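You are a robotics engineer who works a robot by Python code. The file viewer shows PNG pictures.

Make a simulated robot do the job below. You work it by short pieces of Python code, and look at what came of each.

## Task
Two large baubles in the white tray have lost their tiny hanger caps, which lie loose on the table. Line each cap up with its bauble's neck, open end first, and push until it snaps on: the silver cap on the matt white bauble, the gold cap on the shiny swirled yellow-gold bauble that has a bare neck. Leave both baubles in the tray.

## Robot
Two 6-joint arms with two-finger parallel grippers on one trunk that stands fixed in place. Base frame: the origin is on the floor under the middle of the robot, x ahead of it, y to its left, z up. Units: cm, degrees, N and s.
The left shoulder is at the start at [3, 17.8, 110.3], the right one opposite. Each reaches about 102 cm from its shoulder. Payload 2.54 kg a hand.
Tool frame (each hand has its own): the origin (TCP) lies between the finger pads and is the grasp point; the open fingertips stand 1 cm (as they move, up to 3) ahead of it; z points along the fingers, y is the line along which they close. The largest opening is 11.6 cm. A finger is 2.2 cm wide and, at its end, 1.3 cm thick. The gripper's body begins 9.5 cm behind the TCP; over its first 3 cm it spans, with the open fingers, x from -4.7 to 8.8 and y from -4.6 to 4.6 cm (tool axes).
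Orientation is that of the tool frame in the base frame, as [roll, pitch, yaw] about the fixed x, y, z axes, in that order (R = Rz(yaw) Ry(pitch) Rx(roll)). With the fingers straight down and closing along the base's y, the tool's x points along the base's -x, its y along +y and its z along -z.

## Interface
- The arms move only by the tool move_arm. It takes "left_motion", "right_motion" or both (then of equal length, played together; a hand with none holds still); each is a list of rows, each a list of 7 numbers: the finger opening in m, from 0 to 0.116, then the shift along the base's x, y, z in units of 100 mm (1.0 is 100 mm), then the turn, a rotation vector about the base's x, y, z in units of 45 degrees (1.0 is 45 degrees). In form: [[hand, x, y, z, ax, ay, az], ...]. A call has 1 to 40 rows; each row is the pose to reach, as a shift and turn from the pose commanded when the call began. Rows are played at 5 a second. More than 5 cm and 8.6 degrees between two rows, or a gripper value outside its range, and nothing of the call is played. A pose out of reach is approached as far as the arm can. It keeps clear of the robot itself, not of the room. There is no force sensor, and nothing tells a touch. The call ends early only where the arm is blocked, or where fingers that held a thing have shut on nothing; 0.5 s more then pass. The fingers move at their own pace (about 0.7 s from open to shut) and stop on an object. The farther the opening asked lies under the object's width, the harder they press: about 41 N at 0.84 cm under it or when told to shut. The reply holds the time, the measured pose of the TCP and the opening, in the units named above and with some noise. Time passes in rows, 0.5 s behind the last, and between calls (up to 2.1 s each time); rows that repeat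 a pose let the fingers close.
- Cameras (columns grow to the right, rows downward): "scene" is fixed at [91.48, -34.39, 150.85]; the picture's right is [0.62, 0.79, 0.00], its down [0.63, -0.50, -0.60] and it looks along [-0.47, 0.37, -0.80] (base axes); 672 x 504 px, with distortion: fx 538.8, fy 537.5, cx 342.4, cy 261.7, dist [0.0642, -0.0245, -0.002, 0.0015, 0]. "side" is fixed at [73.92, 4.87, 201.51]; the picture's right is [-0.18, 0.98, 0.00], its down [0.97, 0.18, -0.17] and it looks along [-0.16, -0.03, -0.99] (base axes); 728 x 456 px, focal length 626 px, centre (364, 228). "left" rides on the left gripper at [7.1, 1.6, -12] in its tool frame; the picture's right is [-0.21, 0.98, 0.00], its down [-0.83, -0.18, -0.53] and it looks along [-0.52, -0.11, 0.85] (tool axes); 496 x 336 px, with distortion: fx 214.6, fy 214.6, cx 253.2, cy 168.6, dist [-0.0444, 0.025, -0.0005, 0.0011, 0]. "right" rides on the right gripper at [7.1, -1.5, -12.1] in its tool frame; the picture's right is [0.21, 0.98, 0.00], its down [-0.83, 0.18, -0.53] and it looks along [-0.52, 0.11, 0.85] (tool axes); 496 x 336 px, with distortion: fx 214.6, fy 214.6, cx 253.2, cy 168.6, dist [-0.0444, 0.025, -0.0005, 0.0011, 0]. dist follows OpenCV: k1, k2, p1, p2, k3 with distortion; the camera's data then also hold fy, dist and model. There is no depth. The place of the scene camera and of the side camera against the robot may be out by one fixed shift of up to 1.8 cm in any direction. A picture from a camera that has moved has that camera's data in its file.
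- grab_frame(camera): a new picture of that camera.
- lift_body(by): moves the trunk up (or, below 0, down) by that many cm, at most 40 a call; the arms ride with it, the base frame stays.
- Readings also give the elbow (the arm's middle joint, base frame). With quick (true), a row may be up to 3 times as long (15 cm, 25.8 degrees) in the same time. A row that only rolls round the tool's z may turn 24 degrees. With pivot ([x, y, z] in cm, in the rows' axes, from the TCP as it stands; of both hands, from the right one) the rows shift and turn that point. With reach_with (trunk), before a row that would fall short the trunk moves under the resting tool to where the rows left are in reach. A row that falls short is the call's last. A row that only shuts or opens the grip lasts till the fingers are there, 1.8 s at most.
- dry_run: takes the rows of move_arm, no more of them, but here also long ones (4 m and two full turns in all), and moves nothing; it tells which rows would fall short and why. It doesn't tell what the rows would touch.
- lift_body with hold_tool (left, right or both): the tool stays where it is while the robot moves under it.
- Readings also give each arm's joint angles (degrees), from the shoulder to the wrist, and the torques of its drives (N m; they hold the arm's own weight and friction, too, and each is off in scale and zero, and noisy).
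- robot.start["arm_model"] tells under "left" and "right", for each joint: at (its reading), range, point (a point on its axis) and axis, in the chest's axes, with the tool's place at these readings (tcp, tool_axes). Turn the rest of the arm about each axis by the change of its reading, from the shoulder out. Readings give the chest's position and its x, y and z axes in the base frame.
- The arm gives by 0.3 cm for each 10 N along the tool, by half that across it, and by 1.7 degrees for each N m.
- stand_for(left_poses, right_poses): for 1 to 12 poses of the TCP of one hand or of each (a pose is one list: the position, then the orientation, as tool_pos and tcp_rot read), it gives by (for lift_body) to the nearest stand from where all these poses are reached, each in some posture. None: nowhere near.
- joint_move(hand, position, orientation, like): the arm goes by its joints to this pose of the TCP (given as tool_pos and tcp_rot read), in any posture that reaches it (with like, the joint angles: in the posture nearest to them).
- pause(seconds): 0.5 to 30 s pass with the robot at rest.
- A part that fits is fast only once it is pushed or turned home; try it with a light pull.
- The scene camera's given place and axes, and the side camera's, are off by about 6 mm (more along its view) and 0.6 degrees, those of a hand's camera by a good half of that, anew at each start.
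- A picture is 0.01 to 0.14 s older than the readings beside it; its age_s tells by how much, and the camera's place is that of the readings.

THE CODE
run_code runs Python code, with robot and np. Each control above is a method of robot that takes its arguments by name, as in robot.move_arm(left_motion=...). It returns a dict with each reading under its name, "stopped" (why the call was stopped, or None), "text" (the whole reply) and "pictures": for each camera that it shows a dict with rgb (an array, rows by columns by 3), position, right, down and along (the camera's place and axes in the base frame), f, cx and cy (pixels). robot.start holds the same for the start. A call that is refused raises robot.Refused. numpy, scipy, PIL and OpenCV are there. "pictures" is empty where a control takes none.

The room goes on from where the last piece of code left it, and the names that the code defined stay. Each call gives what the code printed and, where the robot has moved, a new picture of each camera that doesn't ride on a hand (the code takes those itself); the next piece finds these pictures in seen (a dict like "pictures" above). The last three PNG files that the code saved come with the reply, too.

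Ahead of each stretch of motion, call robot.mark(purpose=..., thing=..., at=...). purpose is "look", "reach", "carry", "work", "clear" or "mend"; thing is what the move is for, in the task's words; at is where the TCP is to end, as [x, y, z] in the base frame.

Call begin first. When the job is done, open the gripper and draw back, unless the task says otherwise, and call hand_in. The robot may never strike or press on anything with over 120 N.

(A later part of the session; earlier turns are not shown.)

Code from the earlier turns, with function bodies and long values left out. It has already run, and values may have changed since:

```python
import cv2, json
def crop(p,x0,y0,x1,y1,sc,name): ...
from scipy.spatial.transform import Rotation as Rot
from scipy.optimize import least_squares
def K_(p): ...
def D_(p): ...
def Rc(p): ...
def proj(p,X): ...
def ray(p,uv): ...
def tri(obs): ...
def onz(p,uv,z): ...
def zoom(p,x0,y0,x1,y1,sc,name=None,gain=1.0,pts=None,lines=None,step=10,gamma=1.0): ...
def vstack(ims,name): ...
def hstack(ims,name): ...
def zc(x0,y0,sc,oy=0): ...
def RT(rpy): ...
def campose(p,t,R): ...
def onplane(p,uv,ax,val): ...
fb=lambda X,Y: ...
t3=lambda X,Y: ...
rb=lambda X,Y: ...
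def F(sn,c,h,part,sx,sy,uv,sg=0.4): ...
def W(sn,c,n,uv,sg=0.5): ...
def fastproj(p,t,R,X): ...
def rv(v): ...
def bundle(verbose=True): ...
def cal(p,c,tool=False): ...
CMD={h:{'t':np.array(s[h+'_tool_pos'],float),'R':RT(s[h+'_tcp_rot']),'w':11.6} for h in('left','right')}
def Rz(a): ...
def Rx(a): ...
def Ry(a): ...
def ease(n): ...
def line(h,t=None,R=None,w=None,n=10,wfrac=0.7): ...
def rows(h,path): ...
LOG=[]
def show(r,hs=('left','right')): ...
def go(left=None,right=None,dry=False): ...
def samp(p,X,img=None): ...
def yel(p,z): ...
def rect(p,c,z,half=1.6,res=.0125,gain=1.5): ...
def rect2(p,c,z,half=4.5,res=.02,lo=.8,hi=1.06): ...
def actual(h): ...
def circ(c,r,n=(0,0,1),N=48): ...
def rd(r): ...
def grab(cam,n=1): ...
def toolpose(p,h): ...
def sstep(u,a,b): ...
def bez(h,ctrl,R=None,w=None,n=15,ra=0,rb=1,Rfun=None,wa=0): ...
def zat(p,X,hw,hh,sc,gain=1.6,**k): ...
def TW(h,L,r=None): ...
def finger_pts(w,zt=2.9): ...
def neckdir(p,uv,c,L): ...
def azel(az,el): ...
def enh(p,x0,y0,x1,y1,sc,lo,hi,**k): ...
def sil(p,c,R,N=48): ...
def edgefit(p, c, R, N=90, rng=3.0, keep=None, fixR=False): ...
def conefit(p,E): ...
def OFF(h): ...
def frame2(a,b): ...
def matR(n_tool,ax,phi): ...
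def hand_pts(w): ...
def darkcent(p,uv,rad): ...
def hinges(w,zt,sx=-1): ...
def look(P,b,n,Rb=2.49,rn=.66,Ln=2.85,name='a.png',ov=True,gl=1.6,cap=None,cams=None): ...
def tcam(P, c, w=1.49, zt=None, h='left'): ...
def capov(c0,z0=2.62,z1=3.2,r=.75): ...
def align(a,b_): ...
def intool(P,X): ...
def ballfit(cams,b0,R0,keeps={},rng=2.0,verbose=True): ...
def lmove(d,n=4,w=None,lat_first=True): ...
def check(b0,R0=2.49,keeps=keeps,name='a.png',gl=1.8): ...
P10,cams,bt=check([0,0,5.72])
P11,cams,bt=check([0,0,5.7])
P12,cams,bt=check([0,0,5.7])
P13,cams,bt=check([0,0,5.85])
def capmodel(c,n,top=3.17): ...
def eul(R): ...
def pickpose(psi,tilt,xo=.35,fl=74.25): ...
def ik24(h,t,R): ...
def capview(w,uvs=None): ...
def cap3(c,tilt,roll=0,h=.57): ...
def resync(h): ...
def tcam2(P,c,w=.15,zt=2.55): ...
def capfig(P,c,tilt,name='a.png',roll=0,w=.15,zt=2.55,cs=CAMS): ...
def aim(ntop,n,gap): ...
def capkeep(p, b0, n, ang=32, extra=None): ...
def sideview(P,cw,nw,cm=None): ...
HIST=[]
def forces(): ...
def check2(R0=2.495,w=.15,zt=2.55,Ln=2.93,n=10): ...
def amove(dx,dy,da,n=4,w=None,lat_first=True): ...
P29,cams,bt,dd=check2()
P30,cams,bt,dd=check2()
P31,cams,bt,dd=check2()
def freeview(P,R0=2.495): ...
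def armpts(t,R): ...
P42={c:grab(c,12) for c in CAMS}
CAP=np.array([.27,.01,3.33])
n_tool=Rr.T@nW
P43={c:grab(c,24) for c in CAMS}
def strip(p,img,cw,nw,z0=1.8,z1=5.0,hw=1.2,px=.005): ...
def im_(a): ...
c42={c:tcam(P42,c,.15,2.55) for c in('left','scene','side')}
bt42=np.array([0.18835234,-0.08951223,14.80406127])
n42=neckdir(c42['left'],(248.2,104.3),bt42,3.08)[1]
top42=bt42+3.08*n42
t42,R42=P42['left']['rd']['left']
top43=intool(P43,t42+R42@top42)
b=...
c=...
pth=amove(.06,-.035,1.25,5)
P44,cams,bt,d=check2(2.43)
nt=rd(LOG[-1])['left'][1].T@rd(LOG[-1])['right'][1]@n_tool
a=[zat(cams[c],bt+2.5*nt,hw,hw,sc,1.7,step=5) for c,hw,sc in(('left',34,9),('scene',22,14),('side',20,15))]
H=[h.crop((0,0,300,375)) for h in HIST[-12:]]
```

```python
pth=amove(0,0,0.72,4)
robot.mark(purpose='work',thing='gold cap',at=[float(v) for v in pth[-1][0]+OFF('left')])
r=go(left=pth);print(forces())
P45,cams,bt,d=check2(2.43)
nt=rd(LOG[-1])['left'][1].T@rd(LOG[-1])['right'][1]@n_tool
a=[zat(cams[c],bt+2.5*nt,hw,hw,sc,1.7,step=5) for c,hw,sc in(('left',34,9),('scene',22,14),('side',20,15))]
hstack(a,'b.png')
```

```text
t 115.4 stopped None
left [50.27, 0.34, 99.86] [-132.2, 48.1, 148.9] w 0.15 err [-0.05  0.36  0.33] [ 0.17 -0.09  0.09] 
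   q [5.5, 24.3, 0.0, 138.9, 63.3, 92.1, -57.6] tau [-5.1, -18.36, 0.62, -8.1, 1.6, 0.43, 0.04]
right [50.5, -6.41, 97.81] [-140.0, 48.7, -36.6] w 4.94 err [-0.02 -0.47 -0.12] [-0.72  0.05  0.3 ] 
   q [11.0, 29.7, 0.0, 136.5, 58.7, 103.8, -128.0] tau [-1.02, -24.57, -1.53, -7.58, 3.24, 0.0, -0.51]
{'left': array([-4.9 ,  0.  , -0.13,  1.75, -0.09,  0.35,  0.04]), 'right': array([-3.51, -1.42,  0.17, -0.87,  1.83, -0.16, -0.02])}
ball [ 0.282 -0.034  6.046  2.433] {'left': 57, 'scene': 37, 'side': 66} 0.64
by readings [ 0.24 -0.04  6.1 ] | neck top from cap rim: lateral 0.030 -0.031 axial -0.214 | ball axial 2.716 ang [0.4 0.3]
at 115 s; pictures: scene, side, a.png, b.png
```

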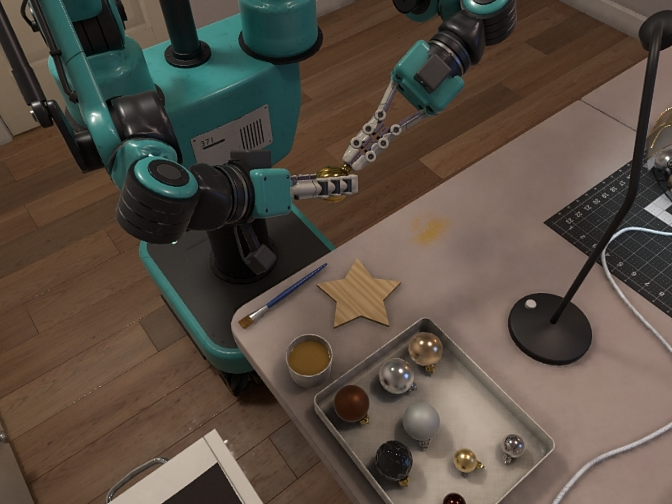

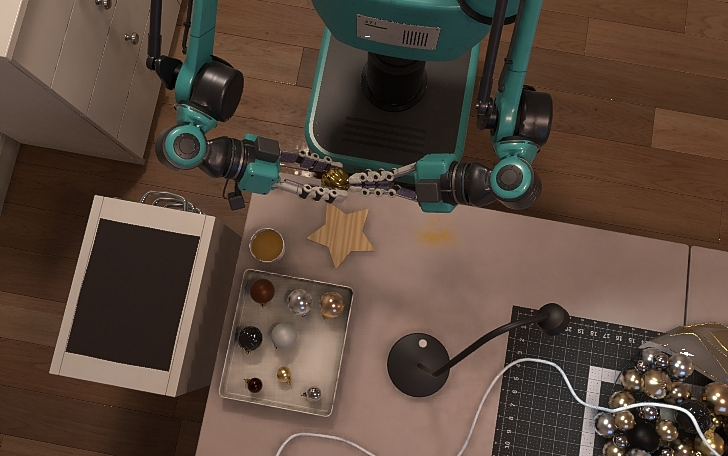

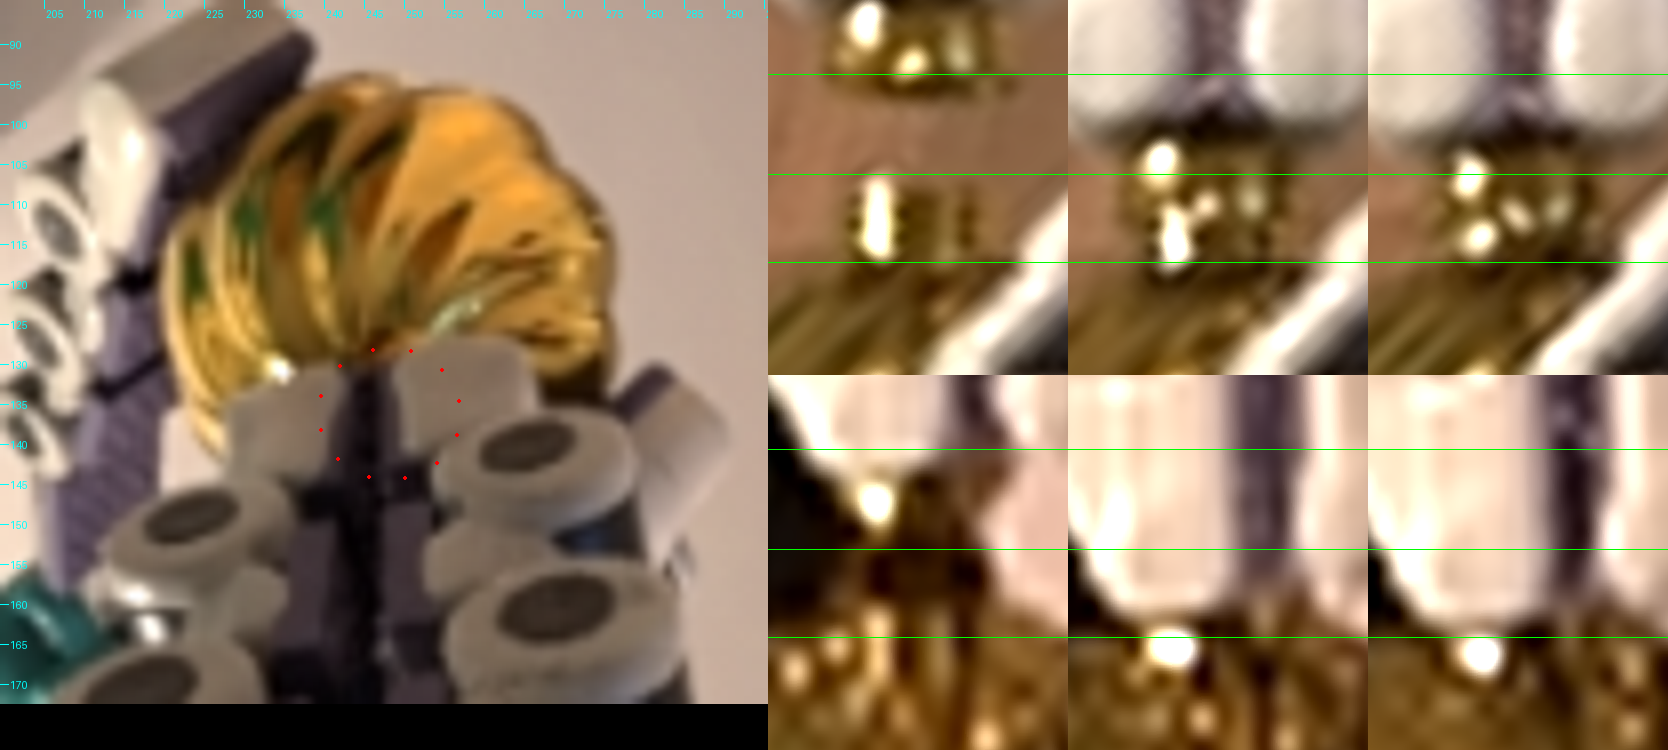

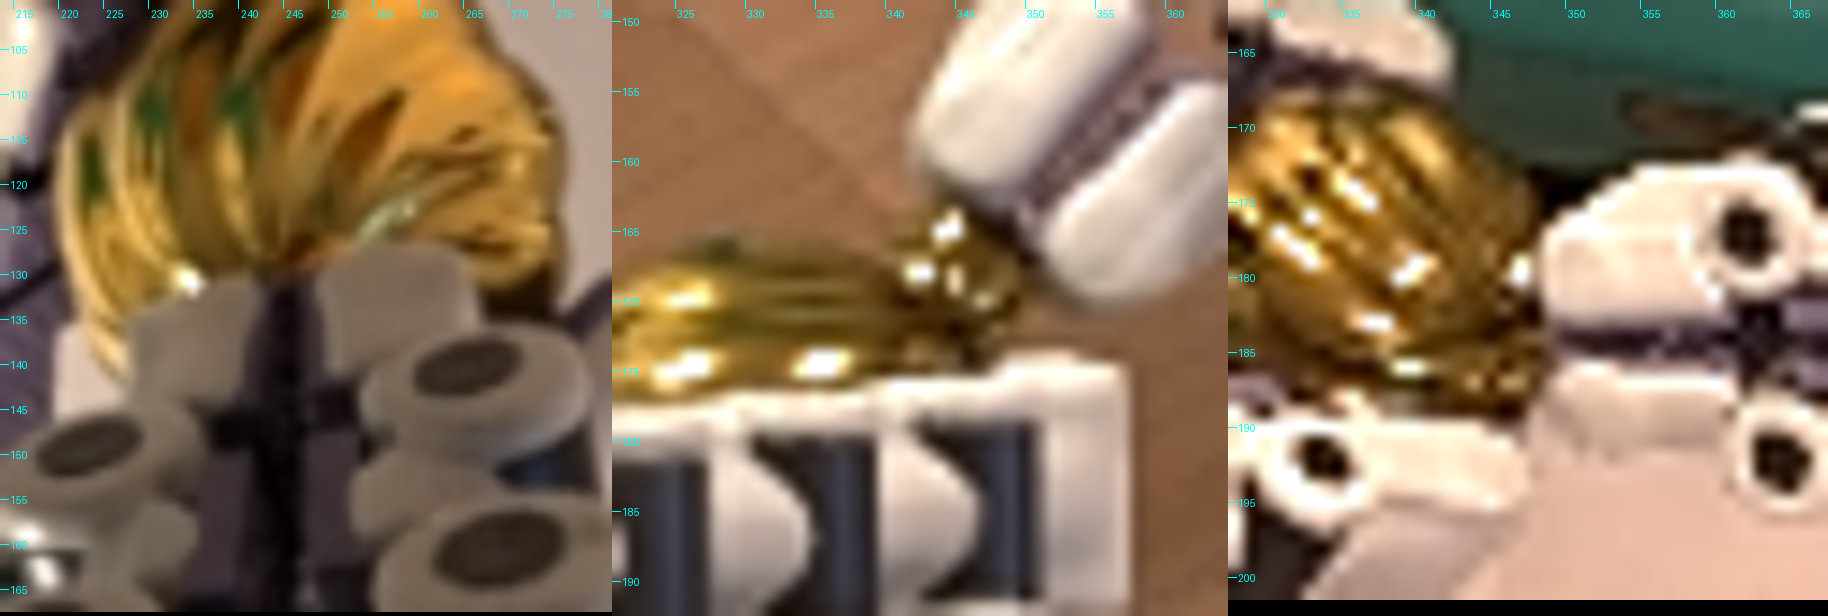

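```python
from scipy import ndimage as ndi
def regshift(a,b,mask,x0=(0,0)):
    A=ndi.gaussian_filter(a.mean(2),.8);B=ndi.gaussian_filter(b.mean(2),.8);v,u=np.nonzero(mask);uc,vc=u.mean(),v.mean()
    def f(x): return x[3]*ndi.map_coordinates(B,[v+x[1]+x[2]*(u-uc),u+x[0]-x[2]*(v-vc)],order=3)-A[v,u]
    r=least_squares(f,[x0[0],x0[1],0,1],loss='soft_l1',f_scale=5,diff_step=None,x_scale=[1,1,.02,.1]);return r.x,(uc,vc)
def hullmask(p,X,er=1):
    m=np.zeros(p['rgb'].shape[:2],np.uint8);uv=proj(p,X);cv2.fillConvexPoly(m,cv2.convexHull(np.round(uv).astype(np.int32)),1);return ndi.binary_erosion(m,iterations=er) if er else m>0
def relshift(Pa,Pb,wr=4.94):
    p=cal(Pa['scene'],'scene');tl,Rl=Pa['scene']['rd']['left'];tr,Rr=Pa['scene']['rd']['right']
    fl=finger_pts(.15,2.55);fl=fl[fl[:,2]>-2];fr=finger_pts(wr,2.9);fr=fr[(fr[:,2]>-2)&(fr[:,1]<0)]
    c=tl+Rl@CAP;q=proj(p,c)[0];J=np.array([proj(p,c+Rl[:,k])[0]-q for k in(1,2)]).T;o=[]
    for X,h in((tl+fl@Rl.T,'left'),(tr+fr@Rr.T,'right')):
        x0=proj(p,c+Pb['scene']['rd'][h][0]-Pa['scene']['rd'][h][0])[0]-q
        x,(uc,vc)=regshift(Pa['scene']['rgbf'],Pb['scene']['rgbf'],hullmask(p,X),x0)
        o.append(np.linalg.solve(J,[x[0]-x[2]*(q[1]-vc),x[1]+x[2]*(q[0]-uc)]))
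    return o[0].round(3),o[1].round(3),(o[0]-o[1]).round(3)
print('gold',relshift(P43,P44),relshift(P44,P45))
for k in range(5,36):
    Pk=globals()['P%d'%k]
    try:
        t=Pk['scene']['rd']['left'][0]
        if t[2]>95 and t[1]<5: print(k,t)
    except Exception as e: pass
```

```text
gold (array([-0.046,  1.129]), array([-0.008,  0.034]), array([-0.038,  1.095])) (array([0.029, 0.414]), array([-0.015,  0.269]), array([0.044, 0.145]))
9 [ 52.12   2.69 101.94]
10 [ 51.99   1.63 101.17]
11 [ 51.95   1.4  101.  ]
12 [ 51.87   0.99 100.87]
13 [ 51.98   1.64 101.22]
28 [ 51.59   2.26 101.07]
29 [ 51.71   1.39 100.63]
30 [ 51.74   1.03 100.38]
31 [ 51.64   1.35 100.56]
32 [ 51.61   1.39 100.58]
at 115 s; pictures: none, as the robot has not moved
```

```python
for a,b in((P10,P11),(P11,P12),(P12,P13),(P29,P30),(P30,P31)): print(relshift(a,b))
print(np.array(LOG[-1]['left_tool_pos'])-CMD['left']['t'])
```

```text
(array([0.037, 0.34 ]), array([-0.016,  0.19 ]), array([0.053, 0.15 ]))
(array([-0.048,  0.304]), array([0.053, 0.191]), array([-0.101,  0.113]))
(array([-0.02 , -0.636]), array([-0.01 , -0.615]), array([-0.01 , -0.021]))
(array([0.015, 0.404]), array([-0.023,  0.242]), array([0.037, 0.161]))
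(array([ 0.011, -0.388]), array([-0.01 , -0.368]), array([ 0.021, -0.021]))
[-0.04897385  0.36410495  0.3325146 ]
at 115 s; pictures: none, as the robot has not moved
```

```python
pth=amove(0,0,-0.87,5)
robot.mark(purpose='work',thing='gold cap',at=[float(v) for v in pth[-1][0]])
r=go(left=pth);print(forces())
P46,cams,bt,d=check2(2.43)
print(relshift(P45,P46),relshift(P44,P46),relshift(P43,P46))
nt=rd(LOG[-1])['left'][1].T@rd(LOG[-1])['right'][1]@n_tool
a=[zat(cams[c],bt+2.5*nt,hw,hw,sc,1.7,step=5) for c,hw,sc in(('left',34,9),('scene',22,14),('side',20,15))]
hstack(a,'b.png')
```

```text
t 116.8 stopped None
left [50.25, 0.61, 99.96] [-132.3, 48.2, 148.9] w 0.15 err [-0.03 -0.14  0.04] [ 0.17 -0.21  0.16] 
   q [6.0, 24.0, 0.0, 138.6, 63.3, 92.5, -57.9] tau [0.12, -20.13, 0.56, -9.49, 1.78, 0.76, -0.06]
right [50.46, -5.93, 97.78] [-139.3, 49.0, -36.1] w 4.94 err [-0.06  0.01 -0.15] [-0.17  0.01  0.28] 
   q [10.7, 29.7, 0.0, 136.7, 59.2, 103.7, -127.8] tau [2.71, -21.65, -1.61, -6.9, 1.22, -0.93, -0.44]
{'left': array([ 0.32, -1.77, -0.19,  0.36,  0.09,  0.68, -0.06]), 'right': array([ 0.22,  1.5 ,  0.09, -0.19, -0.19, -1.09,  0.05])}
ball [ 0.292 -0.011  6.05   2.433] {'left': 56, 'scene': 33, 'side': 66} 0.67
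by readings [0.42 0.06 5.96] | neck top from cap rim: lateral 0.013 -0.018 axial -0.210 | ball axial 2.720 ang [-0.2  0.1]
(array([-0.028, -0.395]), array([-0.006, -0.363]), array([-0.022, -0.031])) (array([0.001, 0.019]), array([-0.023, -0.096]), array([0.023, 0.115])) (array([-0.047,  1.149]), array([-0.037, -0.06 ]), array([-0.01,  1.21]))
at 117 s; pictures: scene, side, a.png, b.png
```

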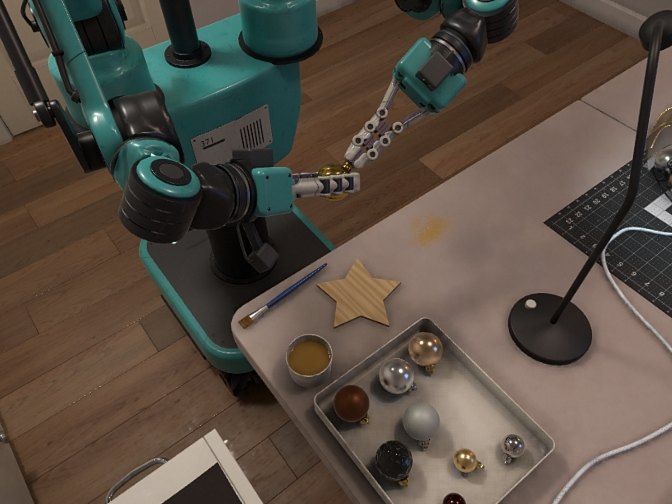

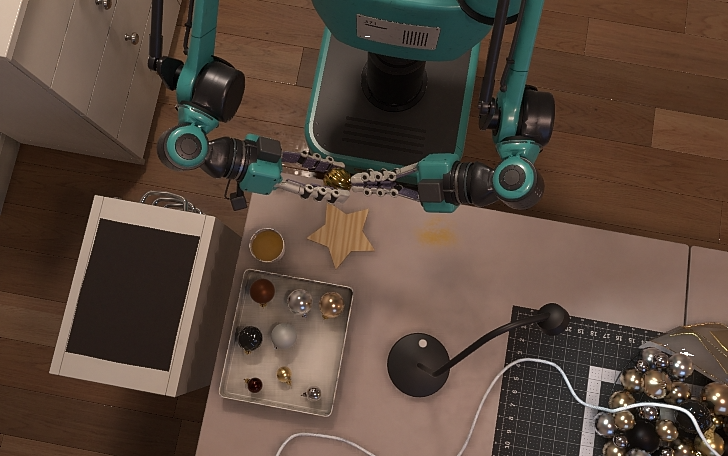

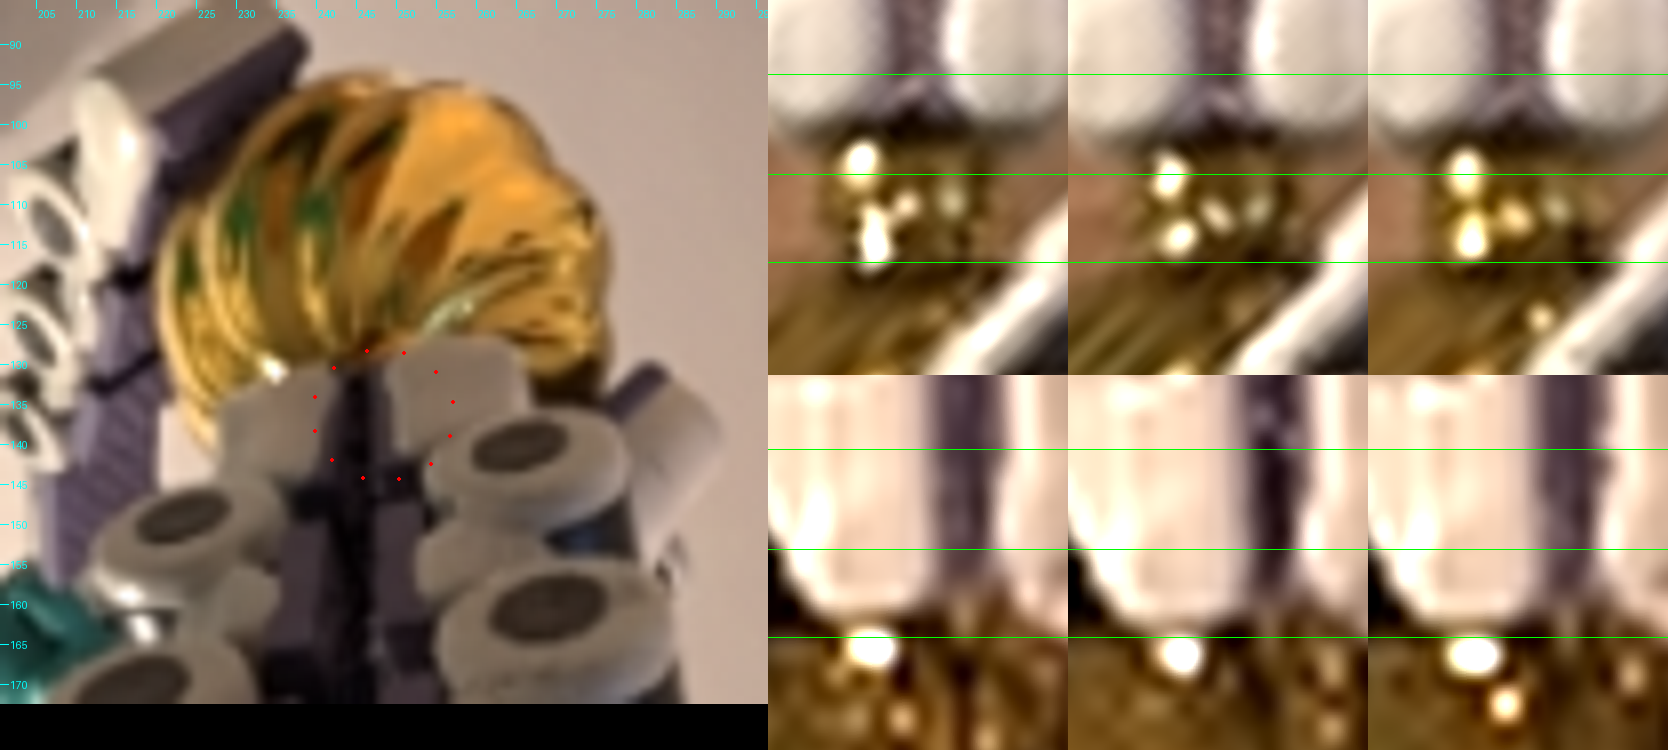

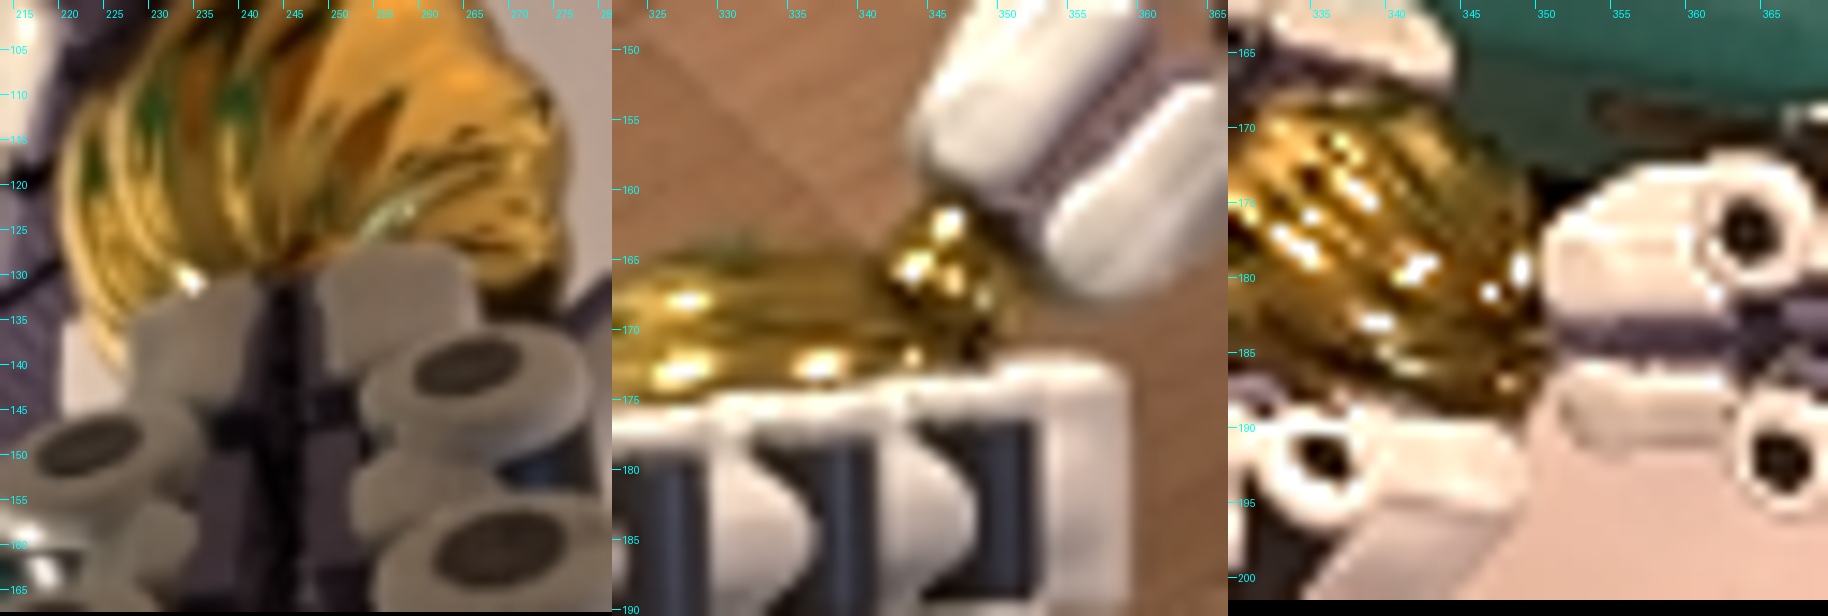

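```python
AM=robot.start['arm_model'];print(type(AM['left']), AM['left'] if len(str(AM['left']))<2500 else str(AM['left'])[:2500]); print({k:v for k,v in LOG[-1].items() if 'chest' in k})
```

```text
<class 'dict'> {'at': [4.95, 19.43, 0.0, 106.14, 0.01, 89.9, -4.96], 'range': [[-129.0, 129.0], [-52.0, 84.0], [0.0, 0.0], [28.0, 167.0], [-164.0, 164.0], [-115.0, 115.0], [-172.0, 172.0]], 'point': [[2.74, 17.82, -16.24], [2.7, 17.82, 0.14], [6.18, 18.13, 10.15], [14.32, 18.84, 33.52], [45.58, 21.55, 24.53], [55.55, 22.41, 24.55], [55.58, 22.41, 18.05]], 'axis': [[-0.0027, 0.0001, 1.0], [0.0, 0.0, 0.0], [0.0, 0.0, 0.0], [0.0, 0.0, 0.0], [-0.9963, -0.0864, -0.0027], [-0.0864, 0.9963, -0.0004], [-0.0046, 0.0, 1.0]], 'slides': [False, False, False, False, False, False, False], 'tcp': [55.66, 22.41, 0.05], 'tool_axes': [[-1.0, 0.0002, -0.0046], [0.0002, 1.0, 0.0], [0.0046, 0.0, -1.0]]}
{'chest position': [0.35, -0.03, 103.3], 'chest axes': [[1.0, 0.0, -0.0029], [0.0, 1.0, 0.0001], [0.0029, -0.0001, 1.0]]}
at 117 s; pictures: none, as the robot has not moved
```

```python
def jac(h,r_,pt):
    m=AM[h];q=np.array(r_[h+'_joint angles']) if h+'_joint angles' in r_ else np.array([v for k,v in r_.items() if k.startswith(h) and 'joint' in k and 'torq' not in k][0])
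    dq=np.radians(q-np.array(m['at']));Pp=np.array(m['point']);A=np.array(m['axis'])
    R1=Rot.from_rotvec(A[0]*dq[0]).as_matrix();R5=R1@Rot.from_rotvec(A[4]*dq[4]).as_matrix();R6=R5@Rot.from_rotvec(A[5]*dq[5]).as_matrix()
    t,R=rd(r_)[h];wr=t-24.5*R[:,2];sh=np.array(r_['chest position'])+Pp[1];rad=Pp[5]-Pp[4];rad[2]=0;rad=R1@rad/np.linalg.norm(rad);z=np.array([0,0,1.]);q2,q4=np.radians(q[[1,3]])
    assert (R6@np.array(m['tool_axes'][2]))@R[:,2]>.999
    return np.array([np.cross(A[0],pt-sh),35.4*(np.cos(q2)*rad-np.sin(q2)*z),32.6*(np.cos(q4)*rad-np.sin(q4)*z),np.cross(R1@A[4],pt-wr),np.cross(R5@A[5],pt-wr)])/100
def fest(k,k0):
    r_=LOG[k];pt=TW('left',CAP,r_);Rl=rd(r_)['left'][1];W=1/np.array([.4,.8,.3,.1,.15])
    for h in('left','right'):
        dt=(np.array(r_[h+'_joint torques'])-np.array(LOG[k0][h+'_joint torques']))[[0,1,3,4,5]];J=jac(h,r_,pt)
        F=np.linalg.lstsq(-J*W[:,None],dt*W,rcond=None)[0];print(k,h,'F world',F.round(1),'in left tool',(Rl.T@F).round(1),'res',(dt+J@F).round(2))
for k,k0 in((12,8),(32,30),(33,30),(34,30),(48,47),(49,47),(50,47)): fest(k,k0)
for k in range(44,51): print(k,LOG[k]['right_joint torques'],LOG[k]['left_joint torques'])
```

```text
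12 left F world [-1.4 -4.3 -4.7] in left tool [ 2.1 -0.2  6.2] res [ 0.34  0.56  0.53  0.06 -0.06]
12 right F world [2.  1.9 2.3] in left tool [-1.8  1.1 -2.9] res [ 0.03  0.29 -0.25 -0.    0.08]
32 left F world [1.3 6.9 5.3] in left tool [-3.   0.8 -8.2] res [ 0.38 -0.13  1.09  0.1  -0.2 ]
32 right F world [ 1.  -7.1 -4.9] in left tool [1.3 0.9 8.5] res [-0.06 -0.12 -0.74 -0.05  0.18]
33 left F world [ 1.2 -1.8 -2.1] in left tool [0.5 1.4 2.6] res [ 0.14 -0.47  0.42  0.03 -0.09]
33 right F world [-0.9  0.1  0.9] in left tool [-0.2 -1.1 -0.6] res [0.03 0.58 0.08 0.01 0.01]
34 left F world [ 0.9 -1.4 -1. ] in left tool [-0.1  0.7  1.7] res [ 0.22  0.07  0.58  0.05 -0.1 ]
34 right F world [-0.1 -0.3  0. ] in left tool [-0.1 -0.2  0.3] res [-0.05 -0.74 -0.29 -0.02  0.04]
48 left F world [0.3 1.7 1. ] in left tool [-0.3  0.2 -2. ] res [ 0.03 -0.09  0.06  0.   -0.01]
48 right F world [-0.7 -0.5 -0.5] in left tool [ 0.6 -0.4  0.6] res [ 0.11 -0.48  0.17  0.01 -0.04]
49 left F world [ 0.9 10.1  5.5] in left tool [ -1.1   0.9 -11.4] res [ 0.05 -0.2   0.11  0.01 -0.03]
49 right F world [-0.9 -7.5 -3.9] in left tool [ 0.8 -1.   8.4] res [-0.08 -0.56 -0.13 -0.02 -0.  ]
50 left F world [ 2.7 -1.8 -1.4] in left tool [-1.1  2.4  2.4] res [ 0.01 -0.76  0.06 -0.   -0.04]
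50 right F world [-3.7 -1.   1.7] in left tool [ 0.4 -4.2 -0. ] res [ 0.14  0.15  0.23  0.03 -0.03]
44 [2.68, -40.17, -1.76, -9.0, 0.32, -0.15, -0.53] [-0.09, -18.84, 0.64, -11.16, 1.65, 0.26, -0.01]
45 [2.26, -41.44, -1.62, -9.33, 0.26, -0.11, -0.5] [-0.31, -18.97, 0.73, -11.58, 1.69, 0.24, -0.04]
46 [2.49, -23.24, -1.95, -6.49, 1.4, 0.24, -0.52] [0.17, -19.35, 0.95, -11.42, 1.65, 0.28, -0.04]
47 [2.49, -23.15, -1.7, -6.71, 1.41, 0.16, -0.49] [-0.2, -18.36, 0.75, -9.85, 1.69, 0.08, 0.0]
48 [2.48, -23.55, -1.65, -6.79, 1.62, -0.05, -0.5] [-1.04, -18.46, 0.55, -9.46, 1.66, 0.17, -0.01]
49 [-1.02, -24.57, -1.53, -7.58, 3.24, 0.0, -0.51] [-5.1, -18.36, 0.62, -8.1, 1.6, 0.43, 0.04]
50 [2.71, -21.65, -1.61, -6.9, 1.22, -0.93, -0.44] [0.12, -20.13, 0.56, -9.49, 1.78, 0.76, -0.06]
at 117 s; pictures: none, as the robot has not moved
```

```python
for i in range(6):
    g=robot.grab_frame(camera='left')
    print({k:v for k,v in g.items() if 'torq' in k or 'tool_pos' in k or k=='time'})
print(g.keys(), g['text'][:400])
```

```text
{}
{}
{}
{}
{}
{}
dict_keys(['stopped', 'text', 'taken', 'pictures']) taken
at 117 s; pictures: none, as the robot has not moved
```

```python
pth=amove(-.015,.06,0.12,1)
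robot.mark(purpose='work',thing='gold cap',at=[float(v) for v in pth[-1][0]])
r=go(left=pth);print(forces());fest(len(LOG)-1,47)
P47,cams,bt,d=check2(2.43)
print(relshift(P46,P47),relshift(P44,P47),relshift(P43,P47))
```

```text
t 117.1 stopped None
left [50.27, 0.62, 99.95] [-132.3, 48.2, 148.9] w 0.15 err [-0.07 -0.04  0.1 ] [ 0.17 -0.21  0.16] 
   q [6.0, 24.0, 0.0, 138.6, 63.3, 92.5, -57.9] tau [-1.08, -20.38, 0.89, -9.94, 1.88, 0.71, 0.03]
right [50.48, -5.92, 97.76] [-139.2, 49.0, -36.0] w 4.94 err [-0.04  0.02 -0.17] [-0.11 -0.02  0.3 ] 
   q [10.7, 29.8, 0.0, 136.7, 59.2, 103.8, -127.8] tau [3.27, -21.96, -1.61, -6.98, 1.19, -1.03, -0.41]
{'left': array([-0.88, -2.02,  0.14, -0.09,  0.19,  0.63,  0.03]), 'right': array([ 0.78,  1.19,  0.09, -0.27, -0.22, -1.19,  0.08])}
51 left F world [ 2.2  0.4 -0.9] in left tool [-0.4  2.3  0.1] res [-0.24 -1.18 -0.44 -0.05  0.02]
51 right F world [-4.  -0.1  1.5] in left tool [ 1.2 -4.  -0.8] res [ 0.2  -0.26  0.33  0.03 -0.06]
ball [ 0.309 -0.009  6.041  2.422] {'left': 56, 'scene': 43, 'side': 61} 0.66
by readings [0.43 0.06 5.96] | neck top from cap rim: lateral 0.030 -0.019 axial -0.219 | ball axial 2.711 ang [-0.2 -0. ]
(array([ 0.027, -0.001]), array([ 0.034, -0.01 ]), array([-0.007,  0.009])) (array([0.028, 0.018]), array([ 0.009, -0.106]), array([0.019, 0.125])) (array([-0.019,  1.148]), array([ 0.002, -0.071]), array([-0.021,  1.219]))
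at 117 s; pictures: scene, side, a.png
```

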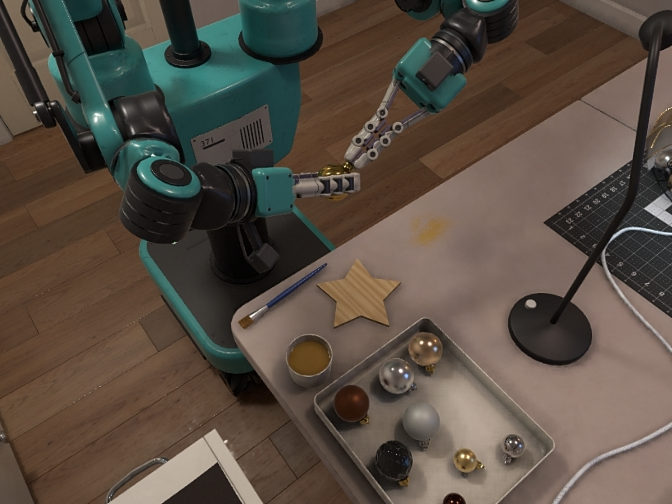

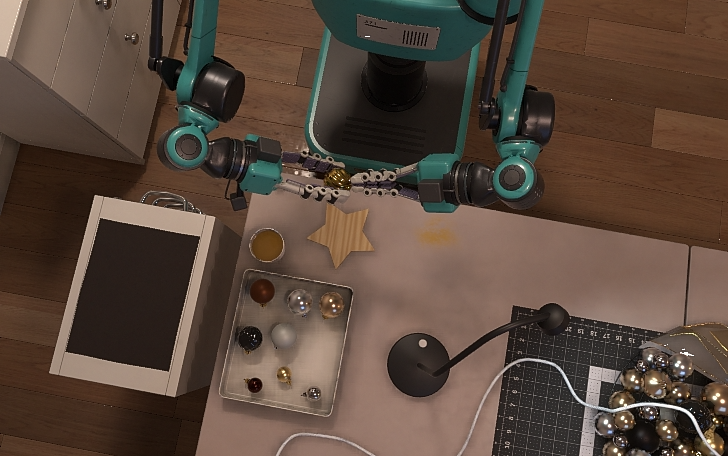

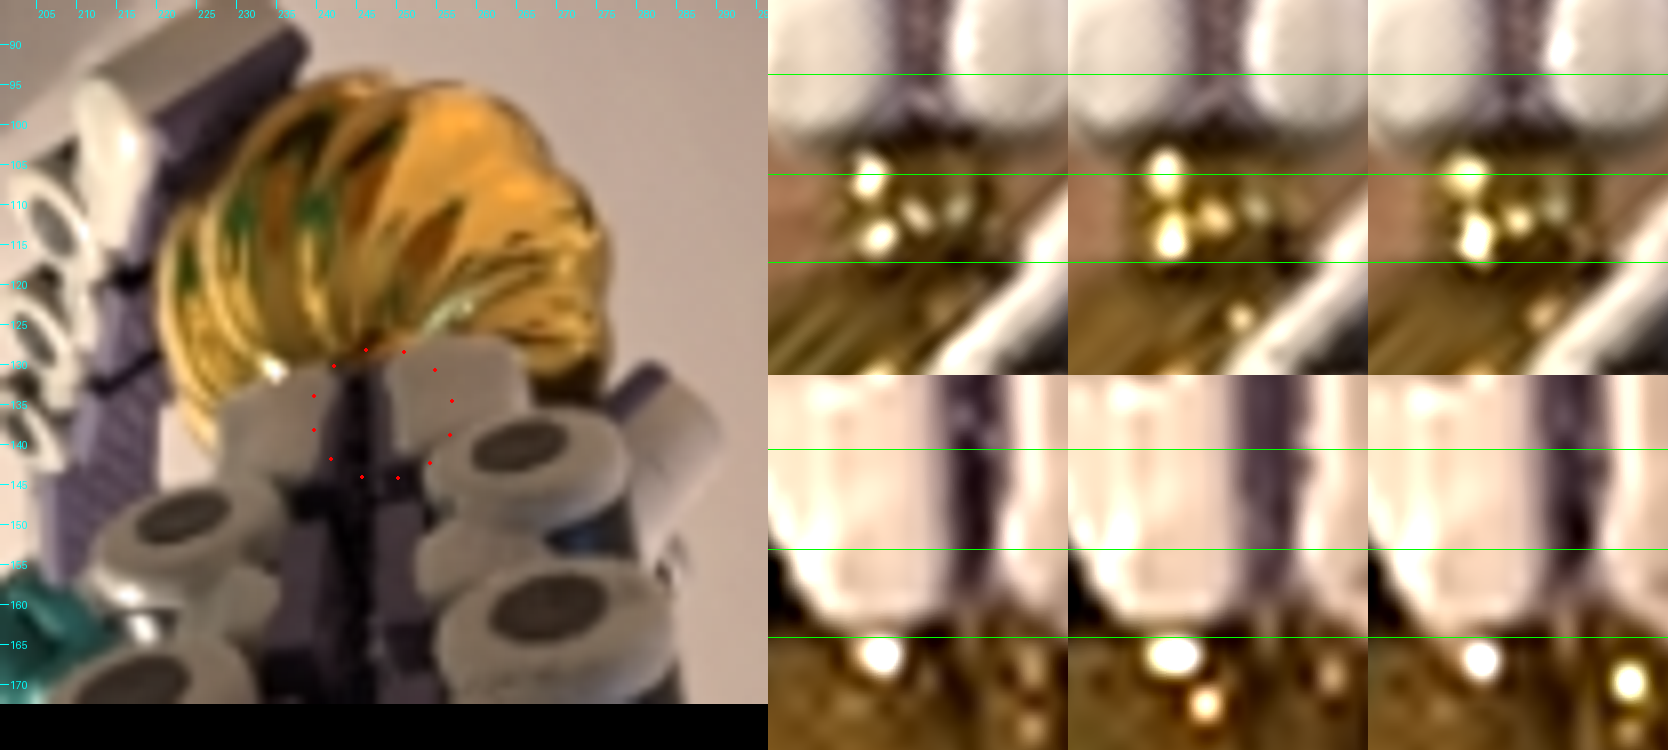

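```python
pth=amove(-.035,.075,0.03,2)
robot.mark(purpose='work',thing='gold cap',at=[float(v) for v in pth[-1][0]])
r=go(left=pth);print(forces());fest(len(LOG)-1,47)
P48,cams,bt,d=check2(2.43)
print(relshift(P47,P48),relshift(P44,P48),relshift(P43,P48))
```

```text
t 117.6 stopped None
left [50.27, 0.69, 99.98] [-132.3, 48.2, 148.9] w 0.15 err [-0.16  0.05  0.16] [ 0.17 -0.21  0.16] 
   q [5.9, 24.2, 0.0, 138.6, 63.3, 92.5, -57.8] tau [-1.04, -19.06, 0.68, -9.57, 1.89, 0.55, -0.03]
right [50.41, -6.02, 97.8] [-139.3, 49.0, -36.3] w 4.94 err [-0.11 -0.08 -0.13] [-0.17  0.01  0.08] 
   q [10.8, 29.8, 0.0, 136.7, 59.1, 103.7, -127.8] tau [2.47, -23.77, -1.75, -6.83, 1.47, -0.54, -0.41]
{'left': array([-0.84, -0.7 , -0.07,  0.28,  0.2 ,  0.47, -0.03]), 'right': array([-0.02, -0.62, -0.05, -0.12,  0.06, -0.7 ,  0.08])}
52 left F world [ 1.6  1.  -0.4] in left tool [-0.3  1.8 -0.7] res [-0.03 -0.09 -0.05 -0.01  0.  ]
52 right F world [-2.2 -1.1  0.5] in left tool [ 0.5 -2.3  0.6] res [ 0.14 -1.3   0.23  0.01 -0.09]
ball [ 0.305 -0.009  6.025  2.426] {'left': 57, 'scene': 37, 'side': 60} 0.56
by readings [ 0.4  -0.05  6.1 ] | neck top from cap rim: lateral 0.022 -0.009 axial -0.235 | ball axial 2.695 ang [-0.3  0.2]
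(array([0.044, 0.087]), array([0.035, 0.096]), array([ 0.009, -0.009])) (array([0.071, 0.106]), array([ 0.046, -0.01 ]), array([0.025, 0.116])) (array([0.022, 1.235]), array([0.036, 0.025]), array([-0.013,  1.21 ]))
at 118 s; pictures: scene, side, a.png
```

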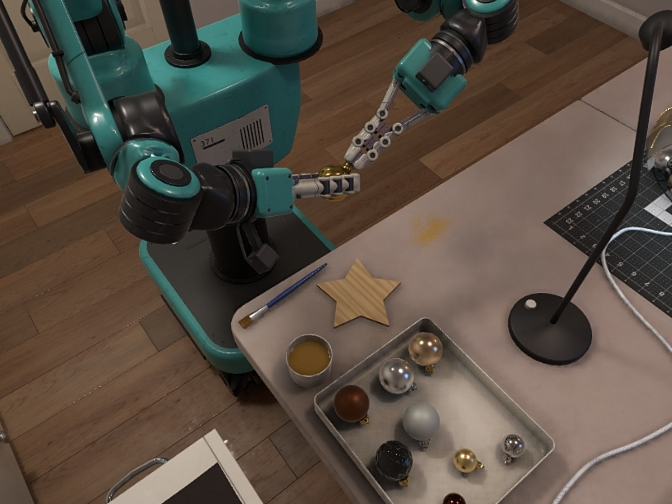

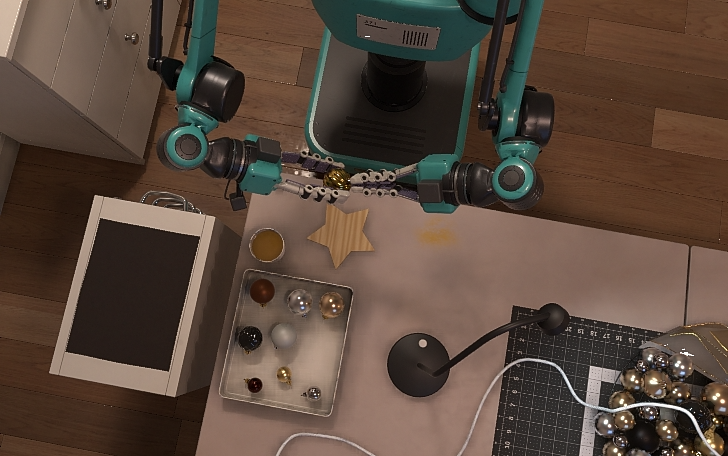

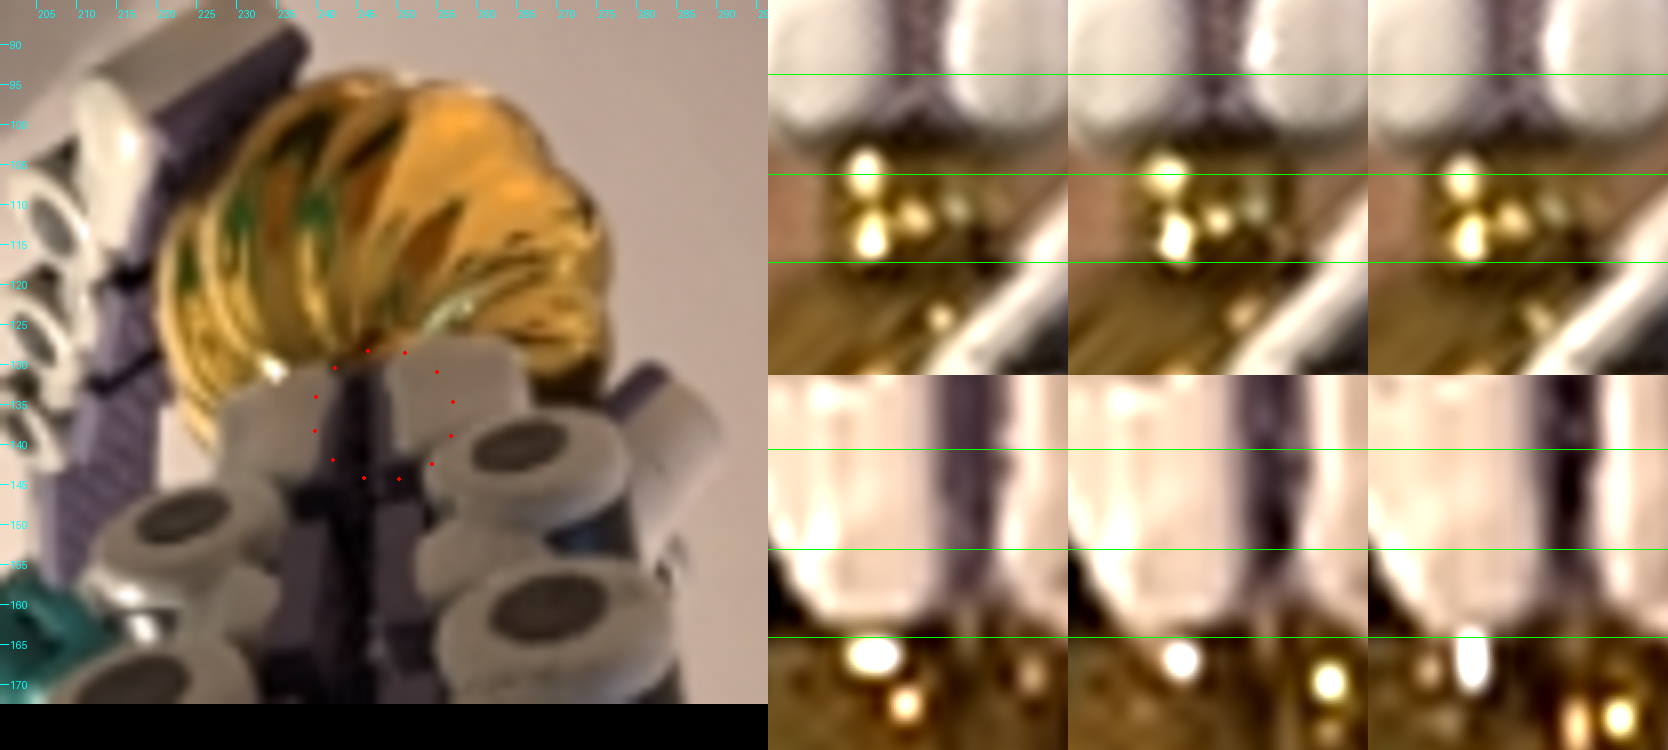

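```python
pth=amove(0,0,0,1,w=0.8)
robot.mark(purpose='clear',thing='gold cap',at=[float(v) for v in pth[-1][0]])
r=go(left=pth);print(forces());fest(len(LOG)-1,47)
P49,cams,bt,d=check2(2.43,w=r['left_opening'] if 'left_opening' in r else .8)
nt=rd(LOG[-1])['left'][1].T@rd(LOG[-1])['right'][1]@n_tool
a=[zat(cams[c],bt+2.5*nt,hw,hw,sc,1.7,step=5) for c,hw,sc in(('left',34,9),('scene',22,14),('side',20,15))]
hstack(a,'b.png')
```

```text
t 118.3 stopped None
left [50.29, 0.65, 99.93] [-132.2, 47.9, 148.8] w 0.82 err [-0.14  0.01  0.11] [ 0.27  0.08 -0.01] 
   q [5.9, 24.1, 0.0, 138.6, 63.3, 92.6, -57.8] tau [-0.54, -18.49, 0.49, -10.21, 1.74, 0.07, -0.03]
right [50.44, -6.04, 97.8] [-139.4, 49.0, -36.2] w 4.94 err [-0.08 -0.1  -0.13] [-0.22  0.05  0.25] 
   q [10.8, 29.8, 0.0, 136.7, 59.1, 103.6, -127.7] tau [1.91, -24.2, -1.67, -6.44, 1.61, 0.25, -0.49]
{'left': array([-0.34, -0.13, -0.26, -0.36,  0.05, -0.01, -0.03]), 'right': array([-0.58, -1.05,  0.03,  0.27,  0.2 ,  0.09,  0.  ])}
53 left F world [-0.2  0.5 -0.1] in left tool [ 0.3  0.  -0.4] res [-0.15 -0.17 -0.31 -0.03  0.04]
53 right F world [ 0.5 -1.2 -0.2] in left tool [-0.6  0.2  1.2] res [ 0.09 -0.78  0.15  0.01 -0.05]
ball [0.357 0.079 6.043 2.375] {'left': 58, 'scene': 38, 'side': 64} 0.72
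by readings [ 0.34 -0.04  6.07] | neck top from cap rim: lateral 0.092 0.067 axial -0.217 | ball axial 2.713 ang [ 0.1 -0.1]
at 118 s; pictures: scene, side, a.png, b.png
```

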